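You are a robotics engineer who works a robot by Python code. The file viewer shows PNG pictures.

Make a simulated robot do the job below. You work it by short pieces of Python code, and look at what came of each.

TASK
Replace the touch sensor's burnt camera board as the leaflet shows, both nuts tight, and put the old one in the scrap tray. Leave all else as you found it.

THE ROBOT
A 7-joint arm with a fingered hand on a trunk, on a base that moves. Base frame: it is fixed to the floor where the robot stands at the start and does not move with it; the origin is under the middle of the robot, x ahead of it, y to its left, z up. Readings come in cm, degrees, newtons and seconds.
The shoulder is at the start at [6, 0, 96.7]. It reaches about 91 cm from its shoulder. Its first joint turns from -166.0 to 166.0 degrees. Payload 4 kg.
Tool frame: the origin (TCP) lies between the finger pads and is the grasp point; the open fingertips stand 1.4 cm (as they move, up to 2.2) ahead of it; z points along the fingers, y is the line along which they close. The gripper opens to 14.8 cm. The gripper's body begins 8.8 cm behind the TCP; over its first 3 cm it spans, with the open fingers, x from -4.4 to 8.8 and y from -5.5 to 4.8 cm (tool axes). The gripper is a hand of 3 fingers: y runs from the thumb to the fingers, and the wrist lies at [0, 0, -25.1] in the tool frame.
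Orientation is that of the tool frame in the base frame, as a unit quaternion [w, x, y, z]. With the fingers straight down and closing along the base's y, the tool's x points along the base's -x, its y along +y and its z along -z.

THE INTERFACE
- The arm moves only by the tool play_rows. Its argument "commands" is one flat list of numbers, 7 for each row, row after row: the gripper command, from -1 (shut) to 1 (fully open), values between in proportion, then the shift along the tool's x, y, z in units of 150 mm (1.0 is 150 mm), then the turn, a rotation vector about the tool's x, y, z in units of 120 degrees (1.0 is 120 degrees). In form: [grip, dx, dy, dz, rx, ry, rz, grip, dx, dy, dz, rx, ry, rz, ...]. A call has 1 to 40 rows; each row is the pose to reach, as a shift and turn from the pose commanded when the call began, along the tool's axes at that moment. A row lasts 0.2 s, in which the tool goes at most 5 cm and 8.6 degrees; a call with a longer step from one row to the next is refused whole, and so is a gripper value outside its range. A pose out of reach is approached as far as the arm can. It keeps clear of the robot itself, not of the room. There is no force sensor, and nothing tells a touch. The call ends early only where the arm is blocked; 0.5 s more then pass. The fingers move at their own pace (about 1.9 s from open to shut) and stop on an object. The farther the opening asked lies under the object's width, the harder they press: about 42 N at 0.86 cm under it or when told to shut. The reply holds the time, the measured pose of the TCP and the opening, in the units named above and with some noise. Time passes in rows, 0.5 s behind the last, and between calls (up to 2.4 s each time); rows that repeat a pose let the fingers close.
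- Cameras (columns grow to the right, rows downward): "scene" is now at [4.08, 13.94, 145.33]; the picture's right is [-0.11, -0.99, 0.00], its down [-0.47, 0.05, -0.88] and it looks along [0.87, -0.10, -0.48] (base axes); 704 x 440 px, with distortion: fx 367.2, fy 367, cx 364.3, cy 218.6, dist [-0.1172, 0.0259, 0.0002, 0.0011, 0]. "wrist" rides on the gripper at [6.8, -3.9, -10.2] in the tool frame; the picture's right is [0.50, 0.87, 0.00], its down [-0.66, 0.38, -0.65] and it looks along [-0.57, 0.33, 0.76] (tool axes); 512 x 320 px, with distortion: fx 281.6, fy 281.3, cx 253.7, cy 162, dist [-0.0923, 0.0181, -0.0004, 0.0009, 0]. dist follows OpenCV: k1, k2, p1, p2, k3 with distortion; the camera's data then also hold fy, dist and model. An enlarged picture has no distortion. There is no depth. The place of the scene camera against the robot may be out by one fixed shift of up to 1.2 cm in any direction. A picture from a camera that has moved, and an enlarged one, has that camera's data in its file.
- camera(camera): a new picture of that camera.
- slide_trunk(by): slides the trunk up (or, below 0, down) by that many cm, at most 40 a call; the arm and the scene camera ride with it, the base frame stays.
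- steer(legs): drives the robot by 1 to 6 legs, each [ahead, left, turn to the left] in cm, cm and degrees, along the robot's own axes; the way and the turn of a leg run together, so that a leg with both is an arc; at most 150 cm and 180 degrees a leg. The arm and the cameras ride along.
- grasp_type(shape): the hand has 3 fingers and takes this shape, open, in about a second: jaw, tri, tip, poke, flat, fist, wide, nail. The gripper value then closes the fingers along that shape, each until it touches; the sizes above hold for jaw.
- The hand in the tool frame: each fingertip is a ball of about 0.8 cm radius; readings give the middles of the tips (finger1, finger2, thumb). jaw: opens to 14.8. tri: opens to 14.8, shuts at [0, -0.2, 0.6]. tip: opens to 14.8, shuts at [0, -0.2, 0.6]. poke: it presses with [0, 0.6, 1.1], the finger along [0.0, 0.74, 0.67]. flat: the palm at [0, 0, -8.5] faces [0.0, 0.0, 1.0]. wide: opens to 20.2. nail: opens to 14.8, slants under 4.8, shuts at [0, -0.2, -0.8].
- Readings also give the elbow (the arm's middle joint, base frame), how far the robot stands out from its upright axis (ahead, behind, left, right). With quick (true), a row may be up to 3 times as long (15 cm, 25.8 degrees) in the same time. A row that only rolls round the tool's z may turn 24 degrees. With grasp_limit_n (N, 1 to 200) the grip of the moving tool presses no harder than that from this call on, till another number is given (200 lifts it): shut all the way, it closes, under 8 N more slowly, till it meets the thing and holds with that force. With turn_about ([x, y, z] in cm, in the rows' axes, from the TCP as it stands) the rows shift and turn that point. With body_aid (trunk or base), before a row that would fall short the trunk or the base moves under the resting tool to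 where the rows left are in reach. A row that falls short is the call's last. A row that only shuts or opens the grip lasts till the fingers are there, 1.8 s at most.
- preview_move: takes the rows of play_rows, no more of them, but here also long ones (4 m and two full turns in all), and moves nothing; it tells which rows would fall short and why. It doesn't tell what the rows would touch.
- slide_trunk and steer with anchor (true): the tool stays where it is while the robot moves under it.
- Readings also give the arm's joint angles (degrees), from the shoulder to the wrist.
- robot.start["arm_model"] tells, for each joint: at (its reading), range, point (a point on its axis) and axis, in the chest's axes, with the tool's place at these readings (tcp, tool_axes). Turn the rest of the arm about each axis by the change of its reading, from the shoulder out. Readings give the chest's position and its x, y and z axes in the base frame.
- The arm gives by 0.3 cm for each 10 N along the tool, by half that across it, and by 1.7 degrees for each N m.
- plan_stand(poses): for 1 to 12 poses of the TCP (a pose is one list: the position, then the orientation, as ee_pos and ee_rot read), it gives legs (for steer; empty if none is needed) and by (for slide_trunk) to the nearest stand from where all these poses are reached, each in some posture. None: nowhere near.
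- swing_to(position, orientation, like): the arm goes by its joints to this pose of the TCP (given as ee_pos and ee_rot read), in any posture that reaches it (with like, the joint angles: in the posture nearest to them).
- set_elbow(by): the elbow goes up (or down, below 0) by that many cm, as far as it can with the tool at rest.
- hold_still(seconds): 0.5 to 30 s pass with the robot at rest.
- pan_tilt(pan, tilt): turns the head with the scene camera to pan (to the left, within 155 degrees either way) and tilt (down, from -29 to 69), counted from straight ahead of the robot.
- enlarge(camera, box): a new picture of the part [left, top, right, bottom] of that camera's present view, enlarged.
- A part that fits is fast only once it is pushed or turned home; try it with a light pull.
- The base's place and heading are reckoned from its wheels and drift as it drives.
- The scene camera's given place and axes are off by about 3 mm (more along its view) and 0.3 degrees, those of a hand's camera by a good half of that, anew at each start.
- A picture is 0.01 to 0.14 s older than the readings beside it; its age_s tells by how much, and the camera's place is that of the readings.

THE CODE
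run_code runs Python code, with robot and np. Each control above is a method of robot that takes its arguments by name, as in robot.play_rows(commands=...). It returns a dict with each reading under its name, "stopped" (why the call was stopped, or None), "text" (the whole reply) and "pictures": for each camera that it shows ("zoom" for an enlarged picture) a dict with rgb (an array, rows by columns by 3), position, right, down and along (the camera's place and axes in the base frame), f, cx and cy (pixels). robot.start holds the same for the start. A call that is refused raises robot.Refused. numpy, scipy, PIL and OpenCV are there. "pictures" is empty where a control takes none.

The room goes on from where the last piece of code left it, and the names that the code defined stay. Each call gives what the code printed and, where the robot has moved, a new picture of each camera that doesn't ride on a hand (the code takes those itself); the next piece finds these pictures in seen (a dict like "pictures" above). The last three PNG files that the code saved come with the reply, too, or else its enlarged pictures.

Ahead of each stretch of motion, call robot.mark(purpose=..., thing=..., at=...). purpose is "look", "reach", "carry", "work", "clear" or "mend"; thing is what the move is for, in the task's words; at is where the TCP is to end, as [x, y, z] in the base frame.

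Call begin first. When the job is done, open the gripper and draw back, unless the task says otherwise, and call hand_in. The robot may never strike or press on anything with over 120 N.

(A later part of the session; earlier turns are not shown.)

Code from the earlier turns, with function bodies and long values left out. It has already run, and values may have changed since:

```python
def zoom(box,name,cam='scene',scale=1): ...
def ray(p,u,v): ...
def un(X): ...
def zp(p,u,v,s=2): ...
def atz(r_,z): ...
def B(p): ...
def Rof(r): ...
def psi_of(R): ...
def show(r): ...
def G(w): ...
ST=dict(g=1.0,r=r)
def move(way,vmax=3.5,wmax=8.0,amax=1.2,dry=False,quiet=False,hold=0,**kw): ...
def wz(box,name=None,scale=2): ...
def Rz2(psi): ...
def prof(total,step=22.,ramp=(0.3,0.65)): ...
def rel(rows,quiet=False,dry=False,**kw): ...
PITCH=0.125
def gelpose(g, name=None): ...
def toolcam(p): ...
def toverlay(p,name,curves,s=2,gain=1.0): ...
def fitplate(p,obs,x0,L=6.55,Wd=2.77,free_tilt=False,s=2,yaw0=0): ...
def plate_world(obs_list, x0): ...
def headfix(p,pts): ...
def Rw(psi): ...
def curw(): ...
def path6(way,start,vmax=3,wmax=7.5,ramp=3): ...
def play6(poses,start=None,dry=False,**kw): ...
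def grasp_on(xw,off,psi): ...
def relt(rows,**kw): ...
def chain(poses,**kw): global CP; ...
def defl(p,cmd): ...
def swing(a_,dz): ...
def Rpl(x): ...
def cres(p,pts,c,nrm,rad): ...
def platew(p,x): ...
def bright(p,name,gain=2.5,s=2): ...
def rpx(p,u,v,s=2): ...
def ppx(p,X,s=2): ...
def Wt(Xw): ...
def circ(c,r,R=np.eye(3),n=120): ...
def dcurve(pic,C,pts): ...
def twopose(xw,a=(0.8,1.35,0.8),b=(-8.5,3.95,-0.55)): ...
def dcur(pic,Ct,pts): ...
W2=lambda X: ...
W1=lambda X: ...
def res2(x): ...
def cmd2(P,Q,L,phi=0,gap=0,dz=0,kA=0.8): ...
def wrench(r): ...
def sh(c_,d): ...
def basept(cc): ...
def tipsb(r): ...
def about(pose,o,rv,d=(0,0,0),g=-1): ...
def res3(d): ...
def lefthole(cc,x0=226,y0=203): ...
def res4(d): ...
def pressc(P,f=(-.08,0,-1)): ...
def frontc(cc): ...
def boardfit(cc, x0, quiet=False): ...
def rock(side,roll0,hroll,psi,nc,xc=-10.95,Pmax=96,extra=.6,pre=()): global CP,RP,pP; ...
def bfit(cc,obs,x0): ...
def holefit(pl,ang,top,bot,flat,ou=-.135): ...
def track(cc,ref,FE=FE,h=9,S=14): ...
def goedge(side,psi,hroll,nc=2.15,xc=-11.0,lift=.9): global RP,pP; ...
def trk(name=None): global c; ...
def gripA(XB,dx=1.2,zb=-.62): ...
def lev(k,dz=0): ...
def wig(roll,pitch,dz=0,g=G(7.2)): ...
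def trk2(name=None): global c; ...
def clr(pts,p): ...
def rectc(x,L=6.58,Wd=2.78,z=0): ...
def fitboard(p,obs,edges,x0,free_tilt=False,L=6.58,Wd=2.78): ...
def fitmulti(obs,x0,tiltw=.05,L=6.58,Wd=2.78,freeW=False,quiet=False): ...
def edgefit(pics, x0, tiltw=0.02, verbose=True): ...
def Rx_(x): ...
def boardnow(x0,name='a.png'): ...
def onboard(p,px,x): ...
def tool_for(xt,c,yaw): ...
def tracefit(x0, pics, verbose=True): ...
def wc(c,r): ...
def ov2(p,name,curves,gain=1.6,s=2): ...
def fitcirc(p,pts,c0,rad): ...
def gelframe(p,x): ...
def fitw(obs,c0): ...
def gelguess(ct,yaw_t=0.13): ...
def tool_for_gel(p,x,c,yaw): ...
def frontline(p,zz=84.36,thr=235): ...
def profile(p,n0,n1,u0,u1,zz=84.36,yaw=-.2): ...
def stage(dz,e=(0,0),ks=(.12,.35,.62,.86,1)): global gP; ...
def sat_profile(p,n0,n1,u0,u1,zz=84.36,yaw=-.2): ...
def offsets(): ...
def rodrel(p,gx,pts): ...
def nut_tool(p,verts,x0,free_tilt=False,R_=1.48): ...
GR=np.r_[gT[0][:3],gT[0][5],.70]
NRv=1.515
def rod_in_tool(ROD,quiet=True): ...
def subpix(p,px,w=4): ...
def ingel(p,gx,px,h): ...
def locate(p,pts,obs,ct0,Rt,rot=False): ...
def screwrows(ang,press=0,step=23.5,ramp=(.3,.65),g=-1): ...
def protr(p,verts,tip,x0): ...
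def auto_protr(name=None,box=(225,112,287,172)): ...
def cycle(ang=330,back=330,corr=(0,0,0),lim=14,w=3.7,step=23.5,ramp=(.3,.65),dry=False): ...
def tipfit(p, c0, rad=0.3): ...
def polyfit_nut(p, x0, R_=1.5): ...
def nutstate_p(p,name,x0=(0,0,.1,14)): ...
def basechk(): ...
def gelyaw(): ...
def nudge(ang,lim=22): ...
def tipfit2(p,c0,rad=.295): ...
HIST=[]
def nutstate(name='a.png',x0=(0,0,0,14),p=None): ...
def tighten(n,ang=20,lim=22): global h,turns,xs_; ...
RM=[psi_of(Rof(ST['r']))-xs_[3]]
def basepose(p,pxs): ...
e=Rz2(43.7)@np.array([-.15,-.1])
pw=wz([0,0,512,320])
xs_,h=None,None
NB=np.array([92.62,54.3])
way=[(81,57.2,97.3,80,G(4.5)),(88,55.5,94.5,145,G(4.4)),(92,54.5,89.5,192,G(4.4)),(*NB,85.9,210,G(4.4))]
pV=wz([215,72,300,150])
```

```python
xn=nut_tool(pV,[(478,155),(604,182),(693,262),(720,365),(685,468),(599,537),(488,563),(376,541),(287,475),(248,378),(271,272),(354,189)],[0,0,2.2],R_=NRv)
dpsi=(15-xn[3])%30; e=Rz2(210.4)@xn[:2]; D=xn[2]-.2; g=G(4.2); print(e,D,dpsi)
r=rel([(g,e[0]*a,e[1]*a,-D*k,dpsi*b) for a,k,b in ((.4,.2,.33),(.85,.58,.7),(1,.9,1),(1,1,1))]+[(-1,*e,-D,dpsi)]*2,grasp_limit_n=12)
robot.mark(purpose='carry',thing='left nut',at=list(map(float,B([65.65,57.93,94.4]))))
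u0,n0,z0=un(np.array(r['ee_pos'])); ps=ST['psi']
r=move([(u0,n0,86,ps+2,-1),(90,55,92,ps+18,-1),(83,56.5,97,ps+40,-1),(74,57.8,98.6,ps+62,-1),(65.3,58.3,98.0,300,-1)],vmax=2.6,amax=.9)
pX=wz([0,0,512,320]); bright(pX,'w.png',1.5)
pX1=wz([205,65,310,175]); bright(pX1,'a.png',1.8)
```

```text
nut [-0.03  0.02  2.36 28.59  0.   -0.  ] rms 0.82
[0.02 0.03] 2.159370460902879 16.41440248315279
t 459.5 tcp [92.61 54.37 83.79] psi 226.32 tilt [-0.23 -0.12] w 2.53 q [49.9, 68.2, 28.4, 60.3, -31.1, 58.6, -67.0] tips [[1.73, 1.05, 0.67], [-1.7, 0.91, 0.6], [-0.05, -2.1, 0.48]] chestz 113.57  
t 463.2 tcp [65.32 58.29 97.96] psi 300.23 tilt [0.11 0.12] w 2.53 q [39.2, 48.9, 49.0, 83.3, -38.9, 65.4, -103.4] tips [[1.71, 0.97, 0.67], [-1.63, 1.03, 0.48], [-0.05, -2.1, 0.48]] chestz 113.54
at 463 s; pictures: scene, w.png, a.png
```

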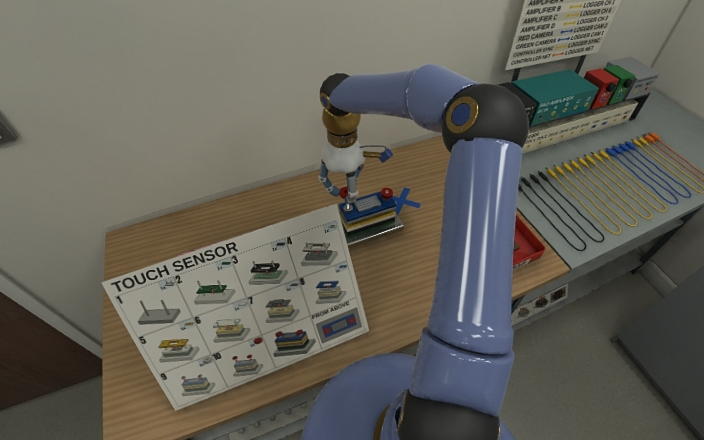

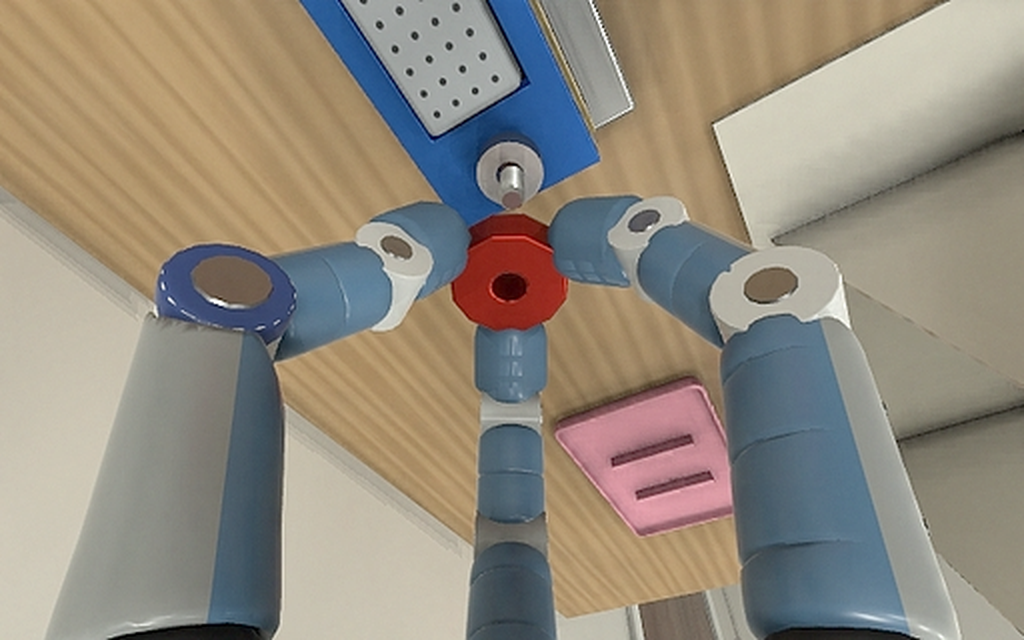

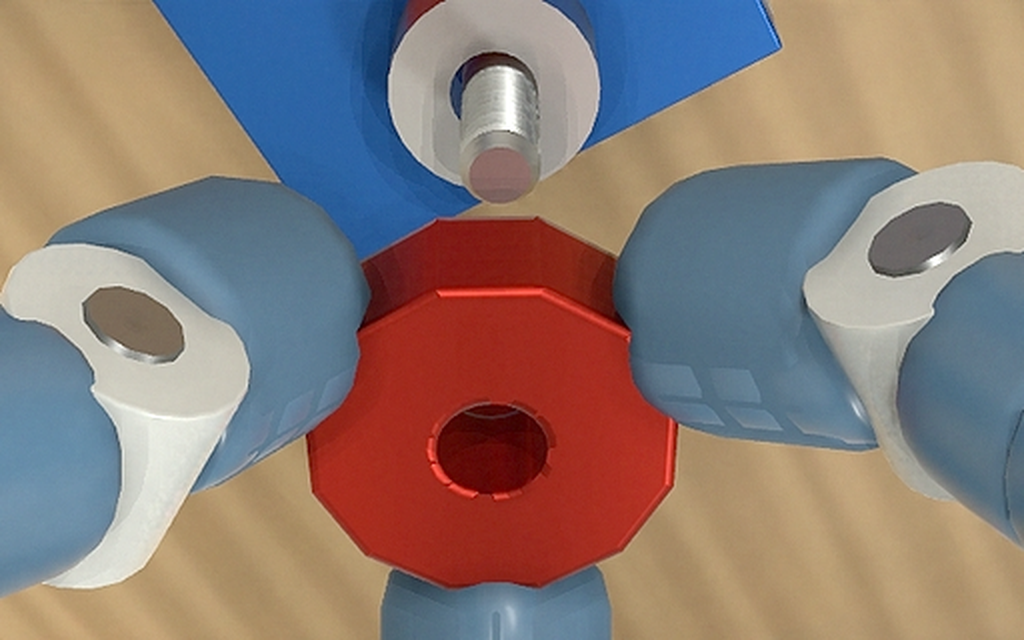

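```python
xn1=nut_tool(pX1,[(437,290),(542,288),(674,483),(623,551),(366,554),(313,490)],[0,0,.2],R_=1.505)
gX=gelpose(GR); ct_,Rt=gelframe(pX1,gX[0])
o,d=ray(toolcam(pX1),(501+.5)/2-.5,(174+.5)/2-.5); o=(o-ct_)@Rt; d=d@Rt; RODL=o+d*(2.04-o[2])/d[2]; print('left rod in gel frame',RODL.round(3))
NUT=xn1[:3].copy(); X0=Rt@RODL+ct_; d=X0-NUT; print(X0,NUT,d); d[2]-=1.7
r=relt([(-1,d*[a,a,k]) for a,k in ((.25,.12),(.65,.42),(.95,.75),(1,.93),(1,1))])
X1,pY=rod_in_tool(RODL); bright(pY,'w.png',1.5); print('offset',(X1-NUT).round(2))
```

```text
nut [ 0.1  -0.06  0.03 13.91  0.   -0.  ] rms 0.79
gel n=16 rms 0.03 work [70.89 58.06 91.91 -0.16  0.53 -0.08] | in tool [ 3.   -4.68  6.06] ang [  -0.27    0.68 -120.29]
left rod in gel frame [-5.23 -0.08  2.04]
[ 0.43 -0.15  3.96] [ 0.1  -0.06  0.03] [ 0.34 -0.09  3.93]
t 464.5 tcp [65.44 57.87 95.65] psi 300.07 tilt [-0.    0.11] w 2.53 q [39.2, 50.2, 47.7, 85.2, -40.0, 62.4, -102.7] tips [[1.71, 0.97, 0.67], [-1.63, 1.03, 0.48], [-0.05, -2.1, 0.48]] chestz 113.54  
gel n=20 rms 0.03 work [ work [70.79 57.98 91.9   0.08  0.4  -0.12] rod tip in tool [ 0.03 -0.13  1.67]
offset [-0.06 -0.07  1.64]
at 465 s; pictures: scene, w.png
```

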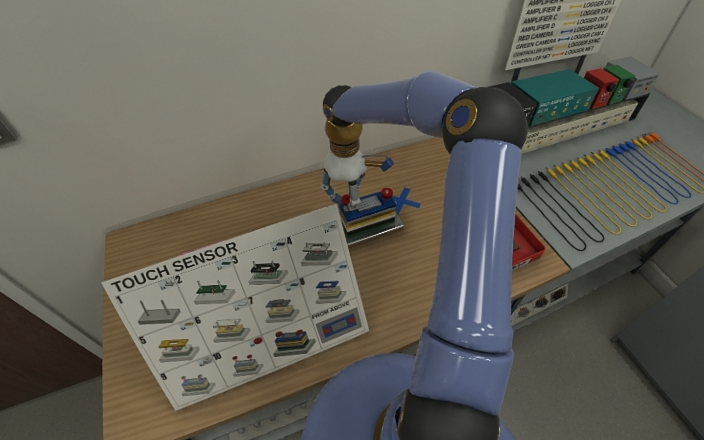

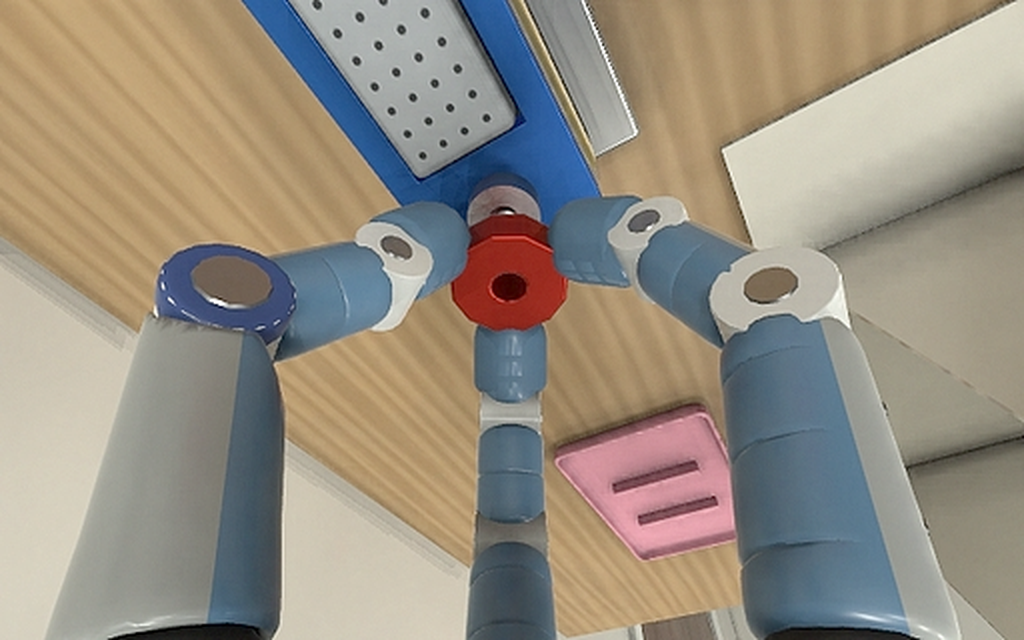

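```python
r=relt([(-1,np.array([-.06,-.07,z])) for z in (.12,.38,.7,1.0,1.17)])
pZ=wz([205,65,310,175]); bright(pZ,'a.png',1.8); X1,_=rod_in_tool(RODL); print((X1-NUT).round(2)); print(ST['r']["joints allow a turn about the tool's z of"])
```

```text
t 465.8 tcp [65.62 57.97 94.6 ] psi 300.07 tilt [-0.    0.11] w 2.53 q [38.8, 51.2, 47.0, 85.2, -40.6, 61.4, -102.4] tips [[1.71, 0.97, 0.67], [-1.63, 1.03, 0.48], [-0.05, -2.1, 0.48]] chestz 113.54  
gel n=21 rms 0.04 work [ work [70.92 57.92 91.94 -0.11  0.33 -0.21] rod tip in tool [ 0.13 -0.02  0.59]
[0.04 0.04 0.56]
[340.0, -80.0]
at 466 s; pictures: scene, a.png
```

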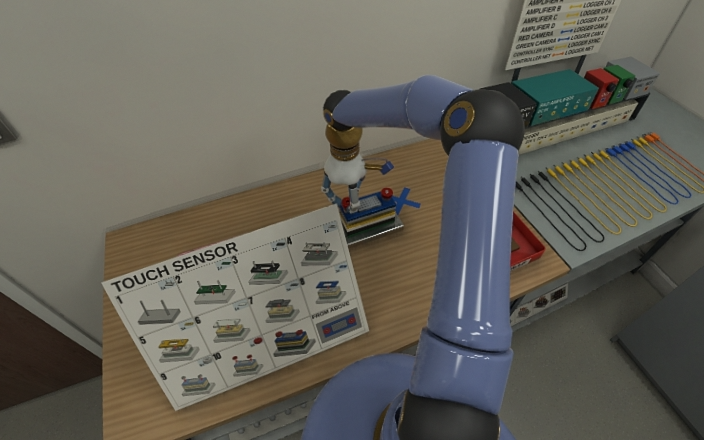

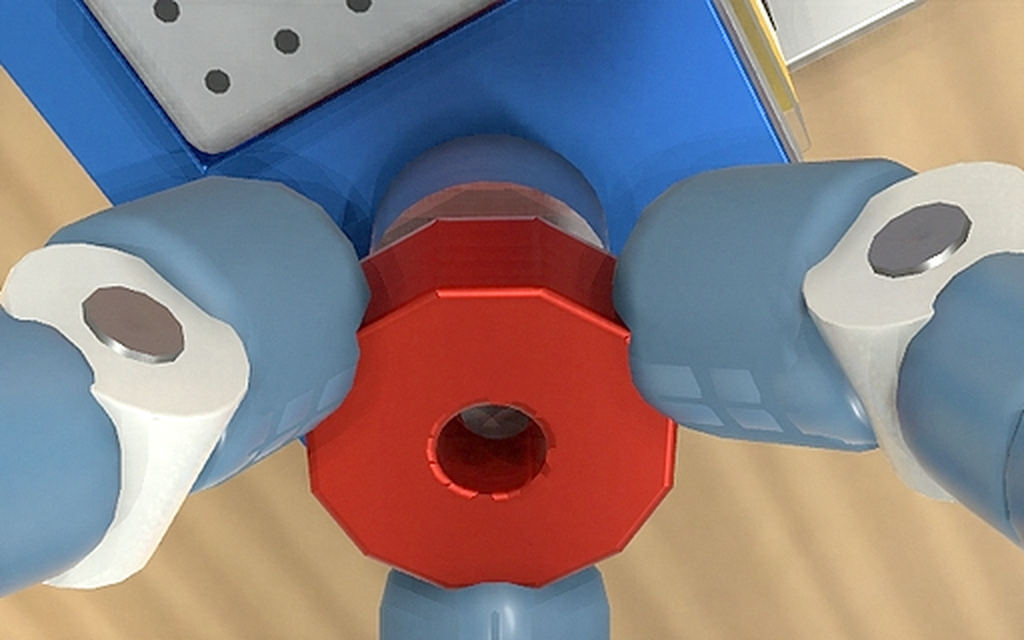

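```python
robot.mark(purpose='work',thing='left nut',at=list(map(float,B([65.65,57.95,93.8]))))
r=robot.play_rows(commands=screwrows(290,.33),turn_about=[.1,-.06,0]); ST.update(r=r,g=-1,psi=ST['psi']-290); show(r); turnsL=290
xs_,h=nutstate(x0=(.1,-.06,0,14)); pw=wz([0,0,512,320]); bright(pw,'w.png',1.4); print(ST['r']["joints allow a turn about the tool's z of"])
```

```text
t 469.2 tcp [65.55 57.81 94.14] psi 10.18 tilt [0.09 0.07] w 2.54 q [-3.0, 43.5, -18.8, 85.6, 15.9, 53.6, 149.7] tips [[1.71, 0.97, 0.67], [-1.66, 0.9, 0.62], [-0.05, -2.1, 0.48]] chestz 113.54  
nut [ 0.13 -0.09 -0.05] phase in hand 12.9 room 27.2 protrusion -0.156 side [0. 0.] r 0.294
[50.0, -360.0]
at 469 s; pictures: scene, a.png, w.png
```

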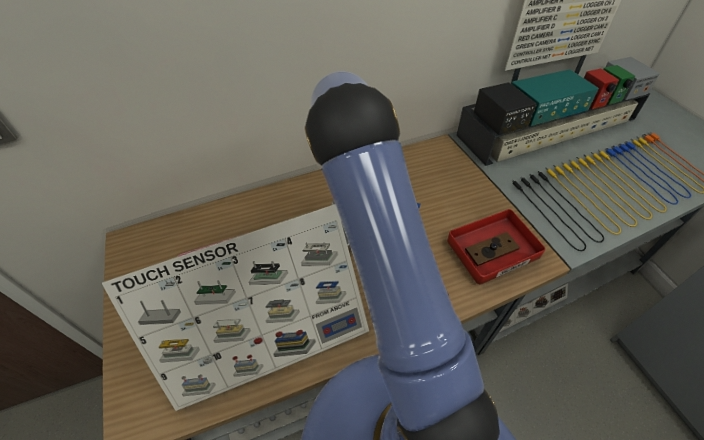

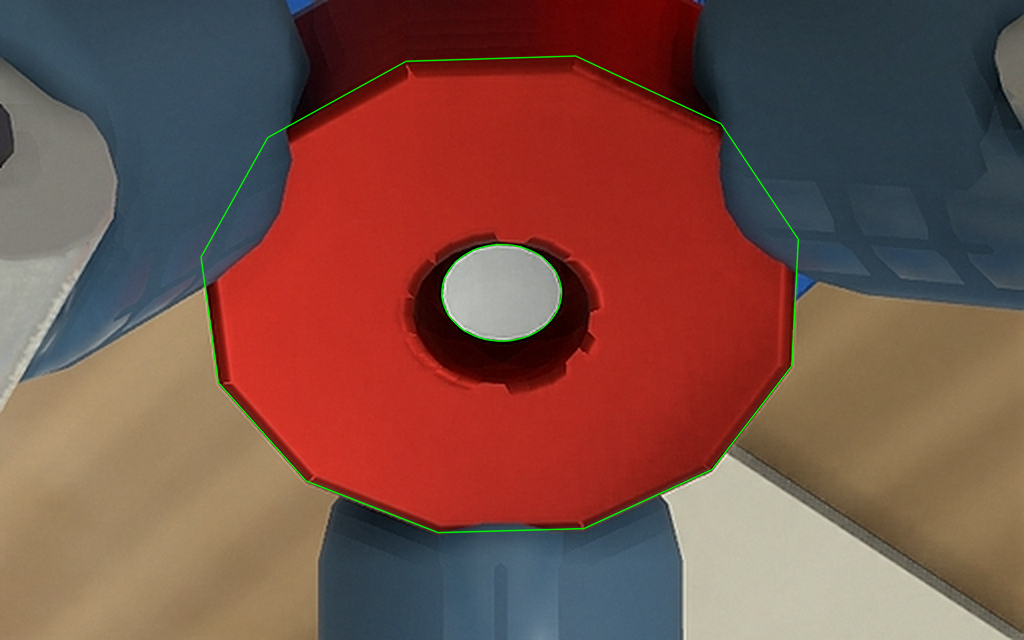

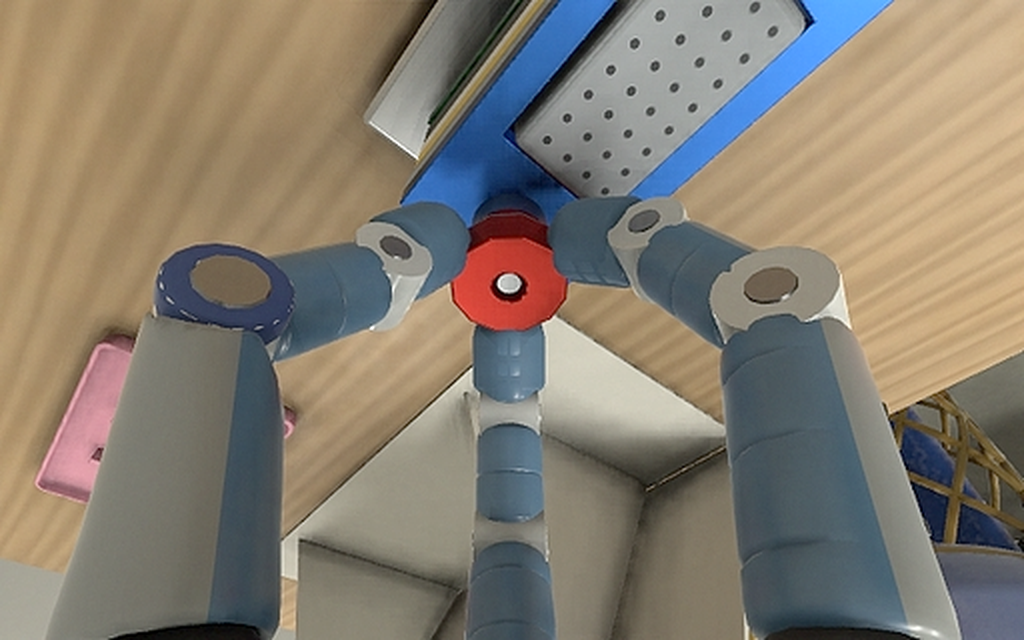

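```python
ps=10.2
for back,ang in ((332,345),(362,360),(362,360)):
    e=Rz2(ps)@xs_[:2]*.75; dz=float(np.clip(.02-xs_[2],-.1,.1))
    h0=h; r=cycle(ang,back,(*e,dz)); turnsL+=ang; ps+=back-ang
    xs_,h=nutstate(x0=(0,0,0,12)); g=gelyaw()
    if r['stopped'] or abs(h-h0-PITCH*ang/360)>.03 or (g is not None and abs(g[5])>1.5): print('check'); break
pw=wz([0,0,512,320]); bright(pw,'w.png',1.4)
```

```text
t 478.8 tcp [65.51 57.89 94.  ] psi 357.08 tilt [-0.17  0.3 ] w 2.54 q [-4.6, 44.0, -21.6, 85.7, 18.8, 53.7, 160.6] tips [[1.64, 0.99, 0.59], [-1.54, 0.96, 0.6], [-0.05, -1.82, 0.51]] chestz 113.52  
nut [ 0.01 -0.04 -0.04] phase in hand 12.5 room 14.6 protrusion -0.042 side [-0. -0.] r 0.298
  gel 21 [70.72 57.97 91.87 -0.06  0.35 -0.26]
t 488.5 tcp [65.62 57.9  93.97] psi 359.15 tilt [-0.12  0.2 ] w 2.43 q [-4.5, 44.3, -21.7, 85.4, 19.0, 53.7, 158.4] tips [[1.7, 1.04, 0.47], [-1.73, 0.99, 0.53], [-0.02, -1.92, 0.67]] chestz 113.55  
nut [-0.01  0.04 -0.06] phase in hand 13.3 room 15.9 protrusion 0.091 side [-0.   -0.01] r 0.299
  gel 21 [70.78 57.9  91.95  0.    0.26 -0.17]
t 498.2 tcp [65.63 57.88 93.93] psi 1.15 tilt [-0.09  0.35] w 2.27 q [-3.5, 43.9, -20.0, 85.7, 17.4, 53.1, 157.5] tips [[1.7, 1.04, 0.47], [-1.8, 1.04, 0.63], [-0.02, -1.92, 0.67]] chestz 113.57  
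nut [-0.02  0.02  0.01] phase in hand 14.6 room 16.5 protrusion 0.214 side [-0.   -0.01] r 0.303
  gel 23 [70.77 57.9  91.95  0.01  0.34 -0.15]
at 498 s; pictures: scene, a.png, w.png
```

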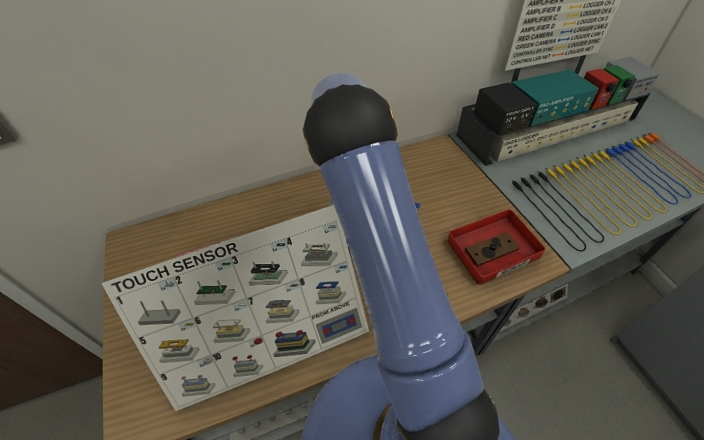

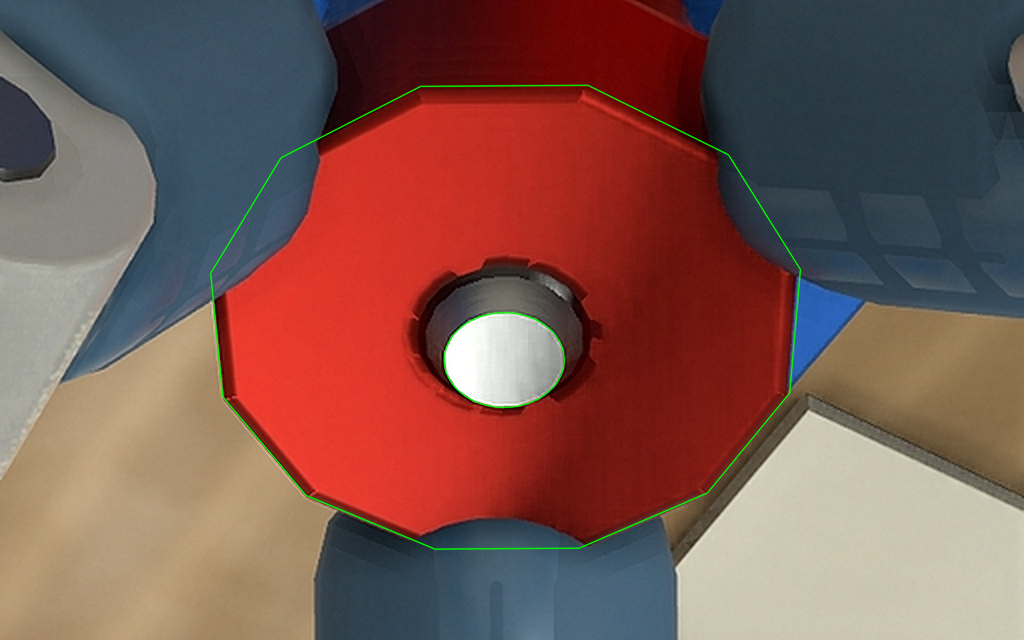

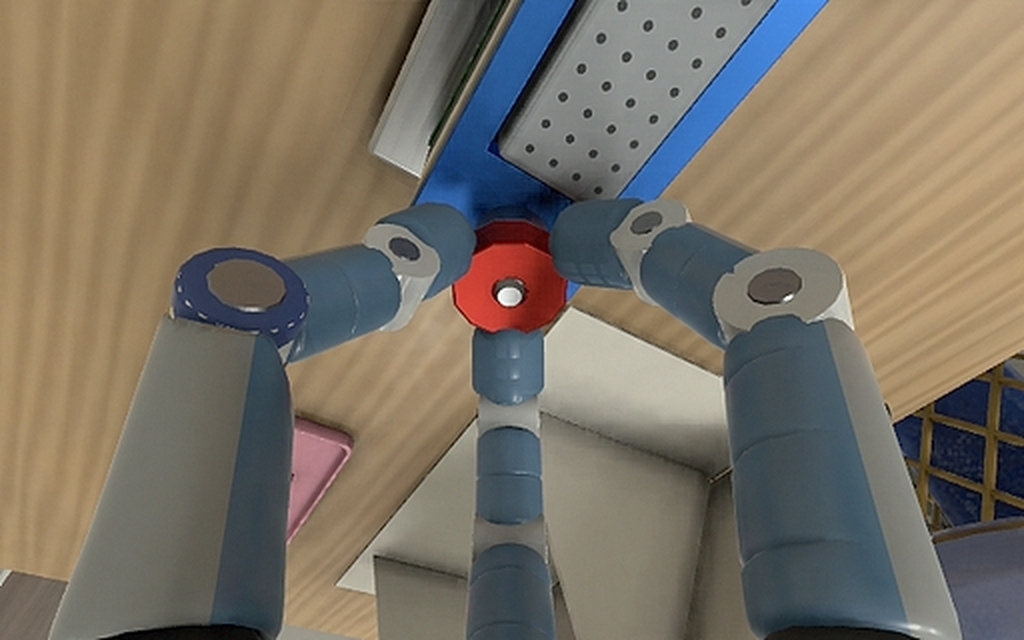

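```python
e=Rz2(ps)@xs_[:2]*.75
r=cycle(170,330,(*e,.02),lim=22,step=20); turnsL+=170
xs_,h=nutstate(x0=(0,0,0,12)); g=gelyaw(); RM=[psi_of(Rof(r))-xs_[3]]
if abs(xs_[3]%30-12)<7 and (g is None or abs(g[5])<1.2): done=tighten(5)
pw=wz([0,0,512,320]); bright(pw,'w.png',1.4)
```

```text
t 506.3 tcp [65.61 57.96 93.8 ] psi 161.19 tilt [ 0.04 -0.11] w 2.41 q [20.4, 43.8, 16.3, 85.2, -14.2, 53.2, 19.4] tips [[1.76, 0.82, 0.44], [-1.68, 0.95, 0.58], [0.04, -1.92, 0.47]] chestz 113.57  
nut [-0.01  0.02  0.02] phase in hand 6.9 room 4.3 protrusion 0.269 side [0. 0.] r 0.305
  gel 13 [70.75 58.04 92.    0.65  0.57 -0.18]
t 507.4 tcp [65.57 57.98 93.78] psi 141.72 tilt [0.34 0.07] w 2.42 q [18.2, 43.2, 13.2, 85.5, -11.7, 52.5, 37.5] tips [[1.76, 0.82, 0.44], [-1.68, 0.95, 0.58], [0.04, -1.92, 0.47]] chestz 113.57  
nut [-0.03  0.05  0.01] phase in hand 6.9 room 14.7 protrusion 0.279 side [-0.01 -0.01] r 0.305
  gel 8 [70.82 58.04 91.93 -0.    0.09 -0.15]
  nut turned 19.4 of 20
t 508.6 tcp [65.55 58.   93.85] psi 121.57 tilt [ 0.12 -0.11] w 2.43 q [15.1, 43.0, 8.3, 85.2, -7.3, 52.4, 54.3] tips [[1.57, 0.92, 0.58], [-1.68, 0.95, 0.58], [0.04, -1.92, 0.47]] chestz 113.57  
nut [-0.08  0.06  0.05] phase in hand 6.5 room 25.1 protrusion 0.282 side [-0.   -0.01] r 0.306
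  gel 25 [70.81 58.01 91.99  0.1   0.03 -0.33]
  nut turned 19.7 of 20
t 509.8 tcp [65.57 58.03 93.84] psi 101.28 tilt [0.13 0.1 ] w 2.43 q [11.8, 42.7, 3.3, 85.3, -2.8, 52.1, 71.3] tips [[1.57, 0.92, 0.58], [-1.76, 0.98, 0.6], [0.04, -1.92, 0.47]] chestz 113.57  
nut [-0.07  0.03  0.02] phase in hand 7.1 room 4.2 protrusion 0.281 side [-0. -0.] r 0.307
  gel 30 [70.81 58.   91.99  0.1  -0.14 -0.26]
  nut turned 20.9 of 20
t 510.9 tcp [65.58 58.04 93.84] psi 81.42 tilt [ 0.11 -0.04] w 2.41 q [8.4, 42.7, -1.7, 85.2, 1.4, 52.1, 88.3] tips [[1.57, 0.92, 0.58], [-1.76, 0.98, 0.6], [0.04, -1.92, 0.47]] chestz 113.57  
nut [-0.07  0.05  0.02] phase in hand 6.7 room 14.8 protrusion 0.291 side [-0. -0.] r 0.306
  gel 11 [70.81 58.   91.99  0.05 -0.08 -0.22]
  nut turned 19.5 of 20
t 512.1 tcp [65.61 58.12 93.75] psi 61.62 tilt [ 0.05 -0.15] w 2.41 q [5.1, 42.9, -6.7, 85.1, 5.7, 52.3, 105.2] tips [[1.57, 0.92, 0.58], [-1.76, 0.98, 0.6], [0.04, -1.92, 0.47]] chestz 113.57  
nut [-0.1   0.05  0.04] phase in hand 5.9 room 25.7 protrusion 0.288 side [0. 0.] r 0.307
  gel 4 [70.77 58.1  91.93  0.23  0.31 -0.43]
  nut turned 19.0 of 20
at 512 s; pictures: scene, a.png, w.png
```

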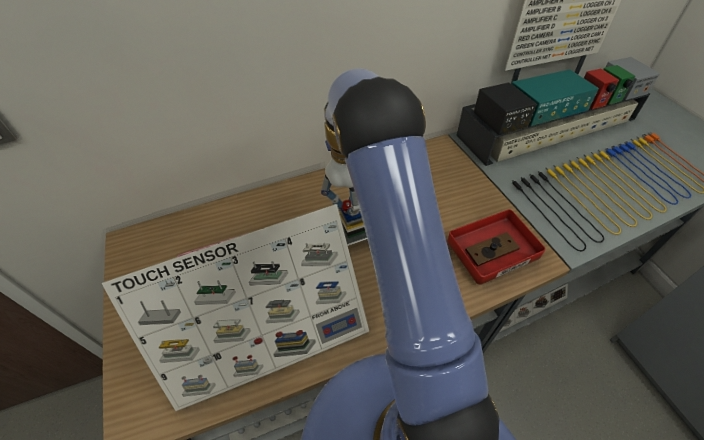

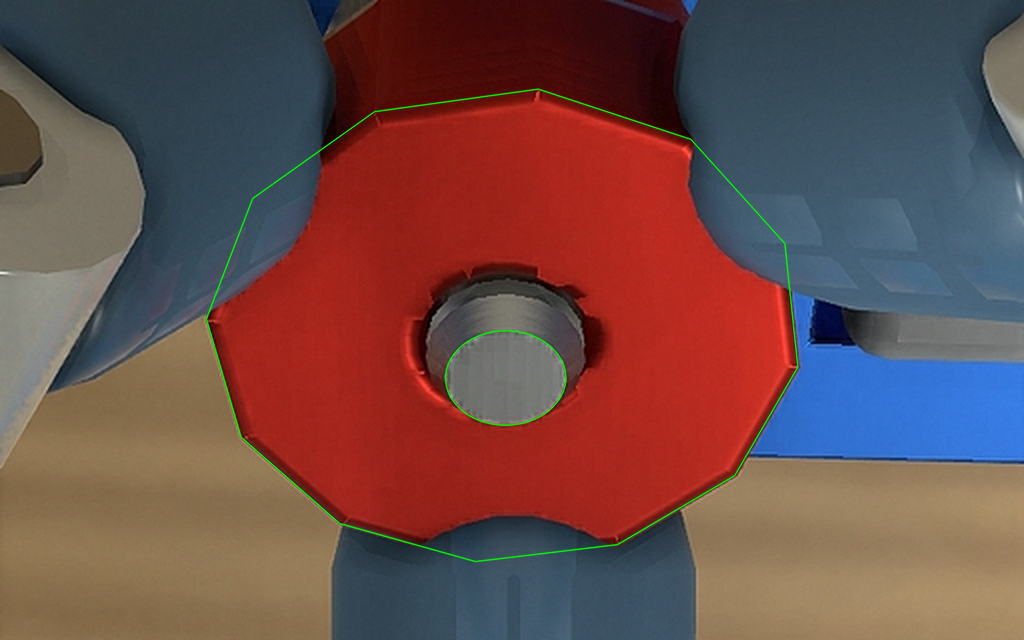

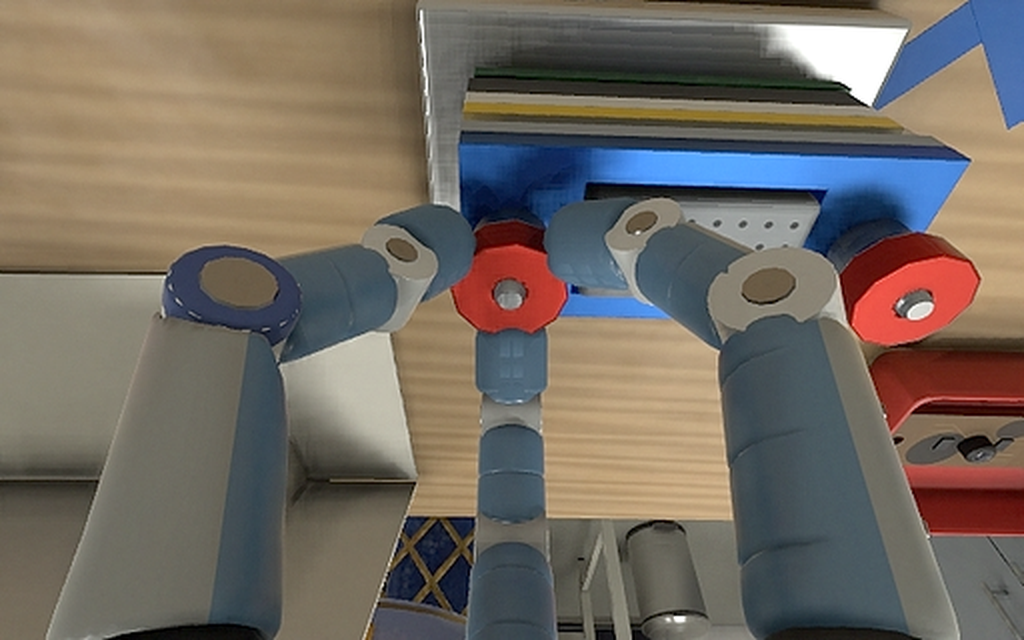

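```python
done=tighten(4)
pw=wz([0,0,512,320]); bright(pw,'w.png',1.4)
```

```text
t 513.3 tcp [65.65 58.12 93.75] psi 41.57 tilt [-0.14 -0.18] w 2.41 q [1.9, 43.3, -11.7, 85.1, 10.2, 52.8, 122.2] tips [[1.57, 0.92, 0.58], [-1.62, 1.01, 0.61], [0.04, -1.92, 0.47]] chestz 113.57  
nut [-0.04  0.02 -0.02] phase in hand 4.6 room 6.8 protrusion 0.314 side [-0. -0.] r 0.305
  gel 20 [70.8  58.07 91.88 -0.13 -0.11 -0.22]
  nut turned 18.8 of 20
t 514.6 tcp [65.37 57.64 93.69] psi 21.53 tilt [-0.17 -0.15] w 2.28 q [-0.3, 43.5, -14.9, 85.5, 13.0, 53.0, 140.3] tips [[-0.5, 1.56, -0.39], [-1.33, 0.98, 0.51], [0.04, -1.92, 0.47]] chestz 113.61  
nut [ 0.21 -0.08  0.08] phase in hand 16.7 room 4.8 protrusion 0.311 side [0.   0.01] r 0.306
  gel 31 [70.73 57.83 91.8  -0.07 -0.09 -0.25]
  nut turned 2.2 of 20
STOP
at 515 s; pictures: scene, a.png, w.png
```

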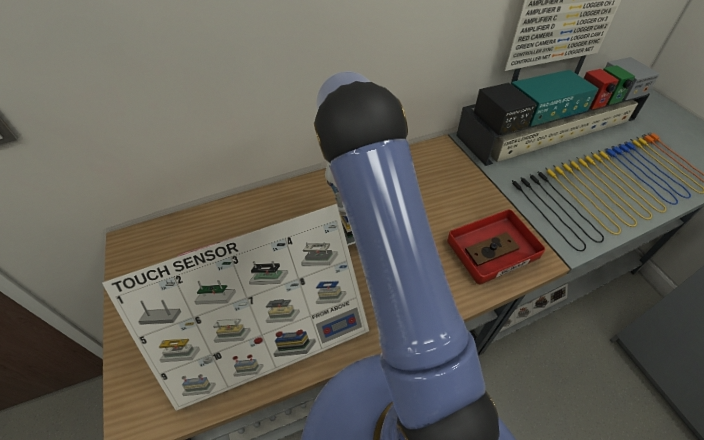

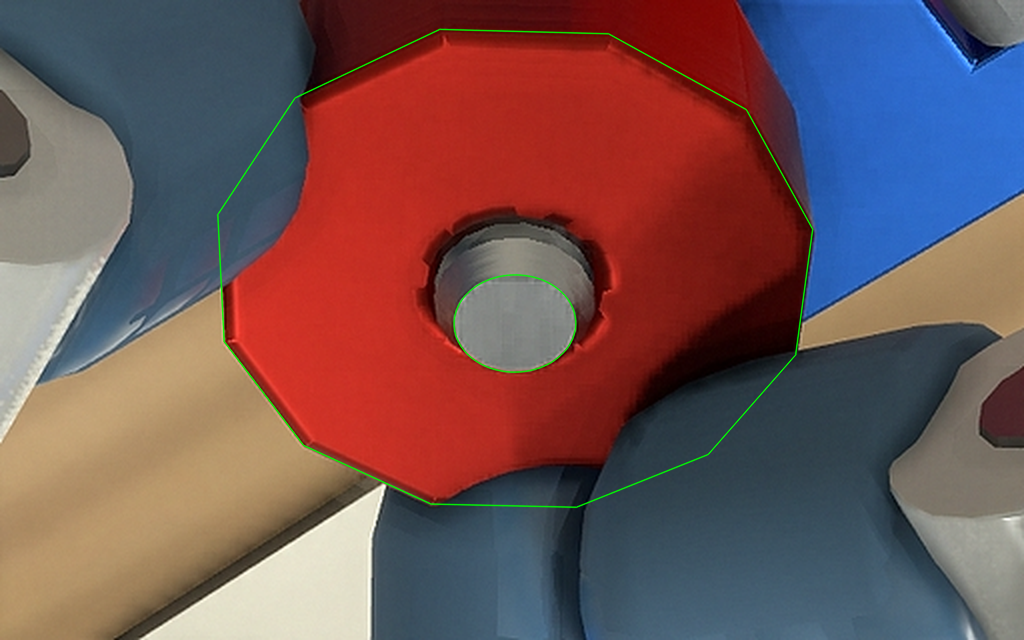

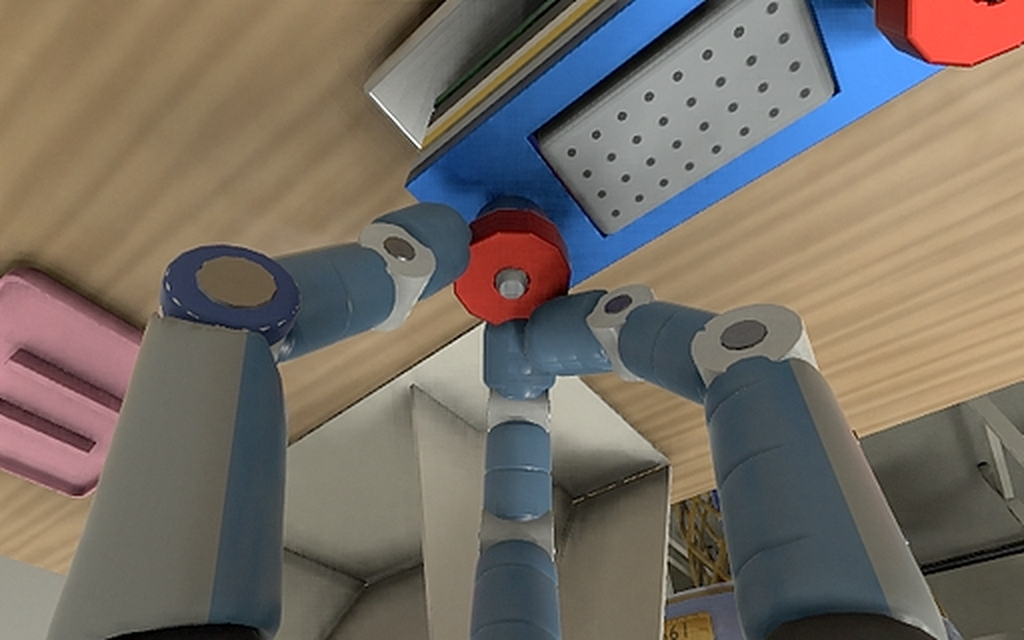

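```python
robot.mark(purpose='mend',thing='left nut',at=list(map(float,B([65.6,57.9,93.6]))))
e=Rz2(21.5)@np.array([.12,-.04]); g=G(4.2)
rows=[(g,0,0,0,0)]+[(g,*(e*min(1,a_/40)),-.15*min(1,a_/40),a_) for a_ in prof(118.5,23.5)]
r=rel(rows); xs_,h=nutstate(x0=(0,0,-.05,15))
robot.mark(purpose='work',thing='left nut',at=list(map(float,B([65.6,57.9,93.6]))))
e=Rz2(140)@xs_[:2]; RM=[psi_of(Rof(r))-xs_[3]]
r=rel([(g,*e,0,0),(-1,*e,0,0),(-1,*e,0,0)],grasp_limit_n=22); xs_,h=nutstate(x0=(0,0,-.05,15))
done=tighten(3,16)
pw=wz([0,0,512,320]); bright(pw,'w.png',1.4)
```

```text
t 517.9 tcp [65.62 57.92 93.57] psi 139.76 tilt [0.2  0.16] w 4.24 q [18.0, 43.4, 12.6, 85.4, -11.0, 52.2, 38.6] tips [[2.5, 1.53, 0.56], [-2.51, 1.43, 0.61], [0.06, -2.89, 0.63]] chestz 113.64  
nut [ 0.   -0.11 -0.06] phase in hand 14.5 room 5.2 protrusion 0.294 side [-0.   -0.01] r 0.307
t 519.4 tcp [65.7  57.82 93.54] psi 139.60 tilt [0.11 0.02] w 2.48 q [18.0, 43.3, 12.5, 85.8, -10.9, 52.0, 38.8] tips [[1.76, 0.9, 0.53], [-1.62, 0.88, 0.57], [-0.05, -1.92, 0.59]] chestz 113.63  
nut [ 0.06  0.02 -0.15] phase in hand 14.3 room 5.3 protrusion 0.309 side [-0.   -0.01] r 0.307
t 520.7 tcp [65.68 57.82 93.51] psi 123.93 tilt [ 0.01 -0.11] w 2.38 q [15.4, 43.1, 8.6, 85.5, -7.5, 52.0, 52.0] tips [[1.85, 0.63, 0.47], [-1.35, 1.25, 0.56], [0.02, -1.84, 0.43]] chestz 113.64  
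nut [ 0.02  0.04 -0.15] phase in hand 29.3 room 4.6 protrusion 0.307 side [-0.   -0.01] r 0.307
  gel 23 [70.86 57.91 91.86  0.02 -0.11 -0.14]
  nut turned 0.7 of 16
STOP
at 521 s; pictures: scene, a.png, w.png
```

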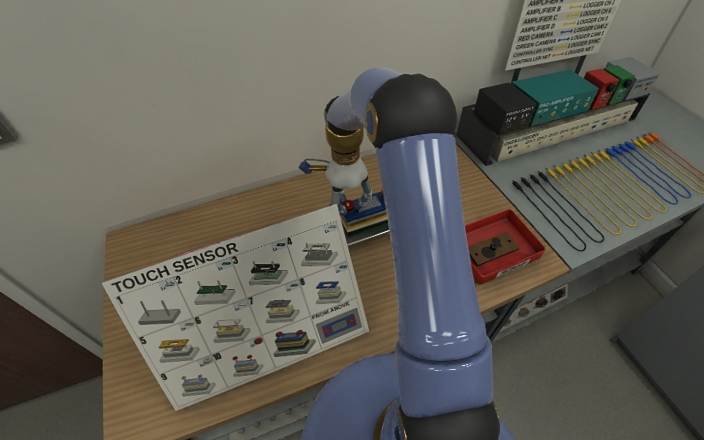

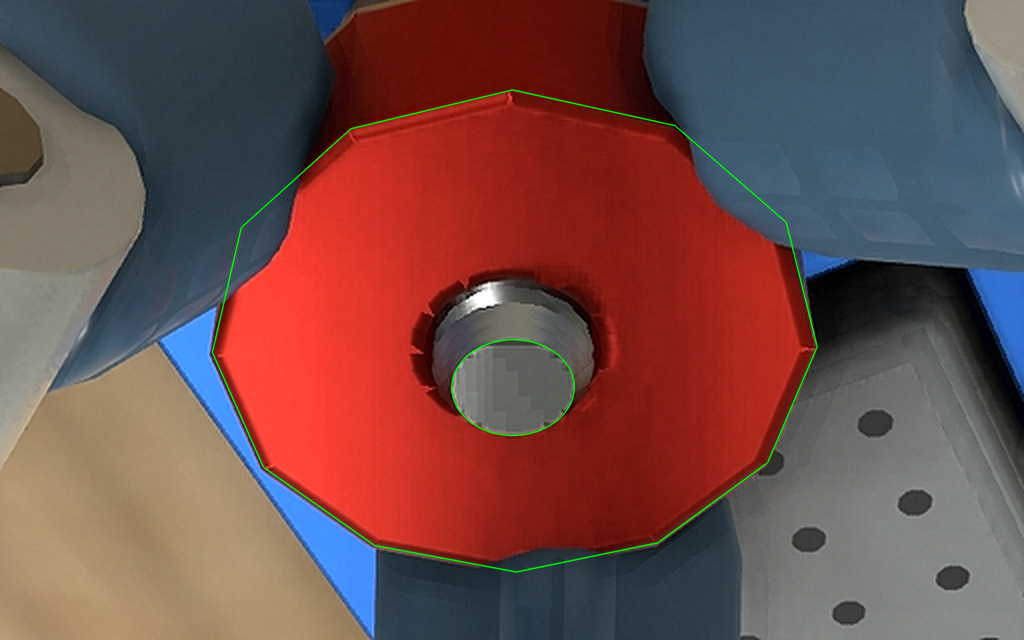

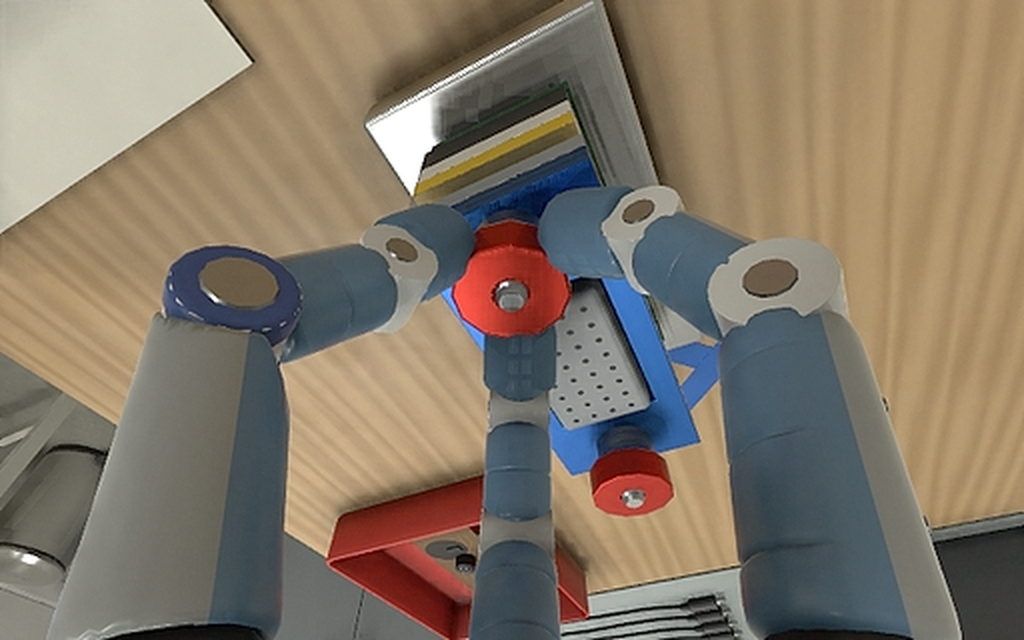

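```python
done=tighten(1,18)
pw=wz([0,0,512,320]); bright(pw,'w.png',1.4)
```

```text
t 522.0 tcp [65.63 58.06 93.52] psi 106.43 tilt [0.12 0.1 ] w 2.36 q [12.3, 42.9, 4.1, 85.5, -3.7, 51.6, 66.9] tips [[1.75, 0.25, 0.5], [-1.33, 1.35, 0.61], [-0.02, -1.8, 0.52]] chestz 113.64  
nut [-0.05  0.03 -0.21] phase in hand 12.3 room 4.1 protrusion 0.306 side [0. 0.] r 0.307
  gel 29 [70.87 58.06 91.89 -0.   -0.08 -0.19]
  nut turned 0.5 of 18
STOP
at 522 s; pictures: scene, a.png, w.png
```

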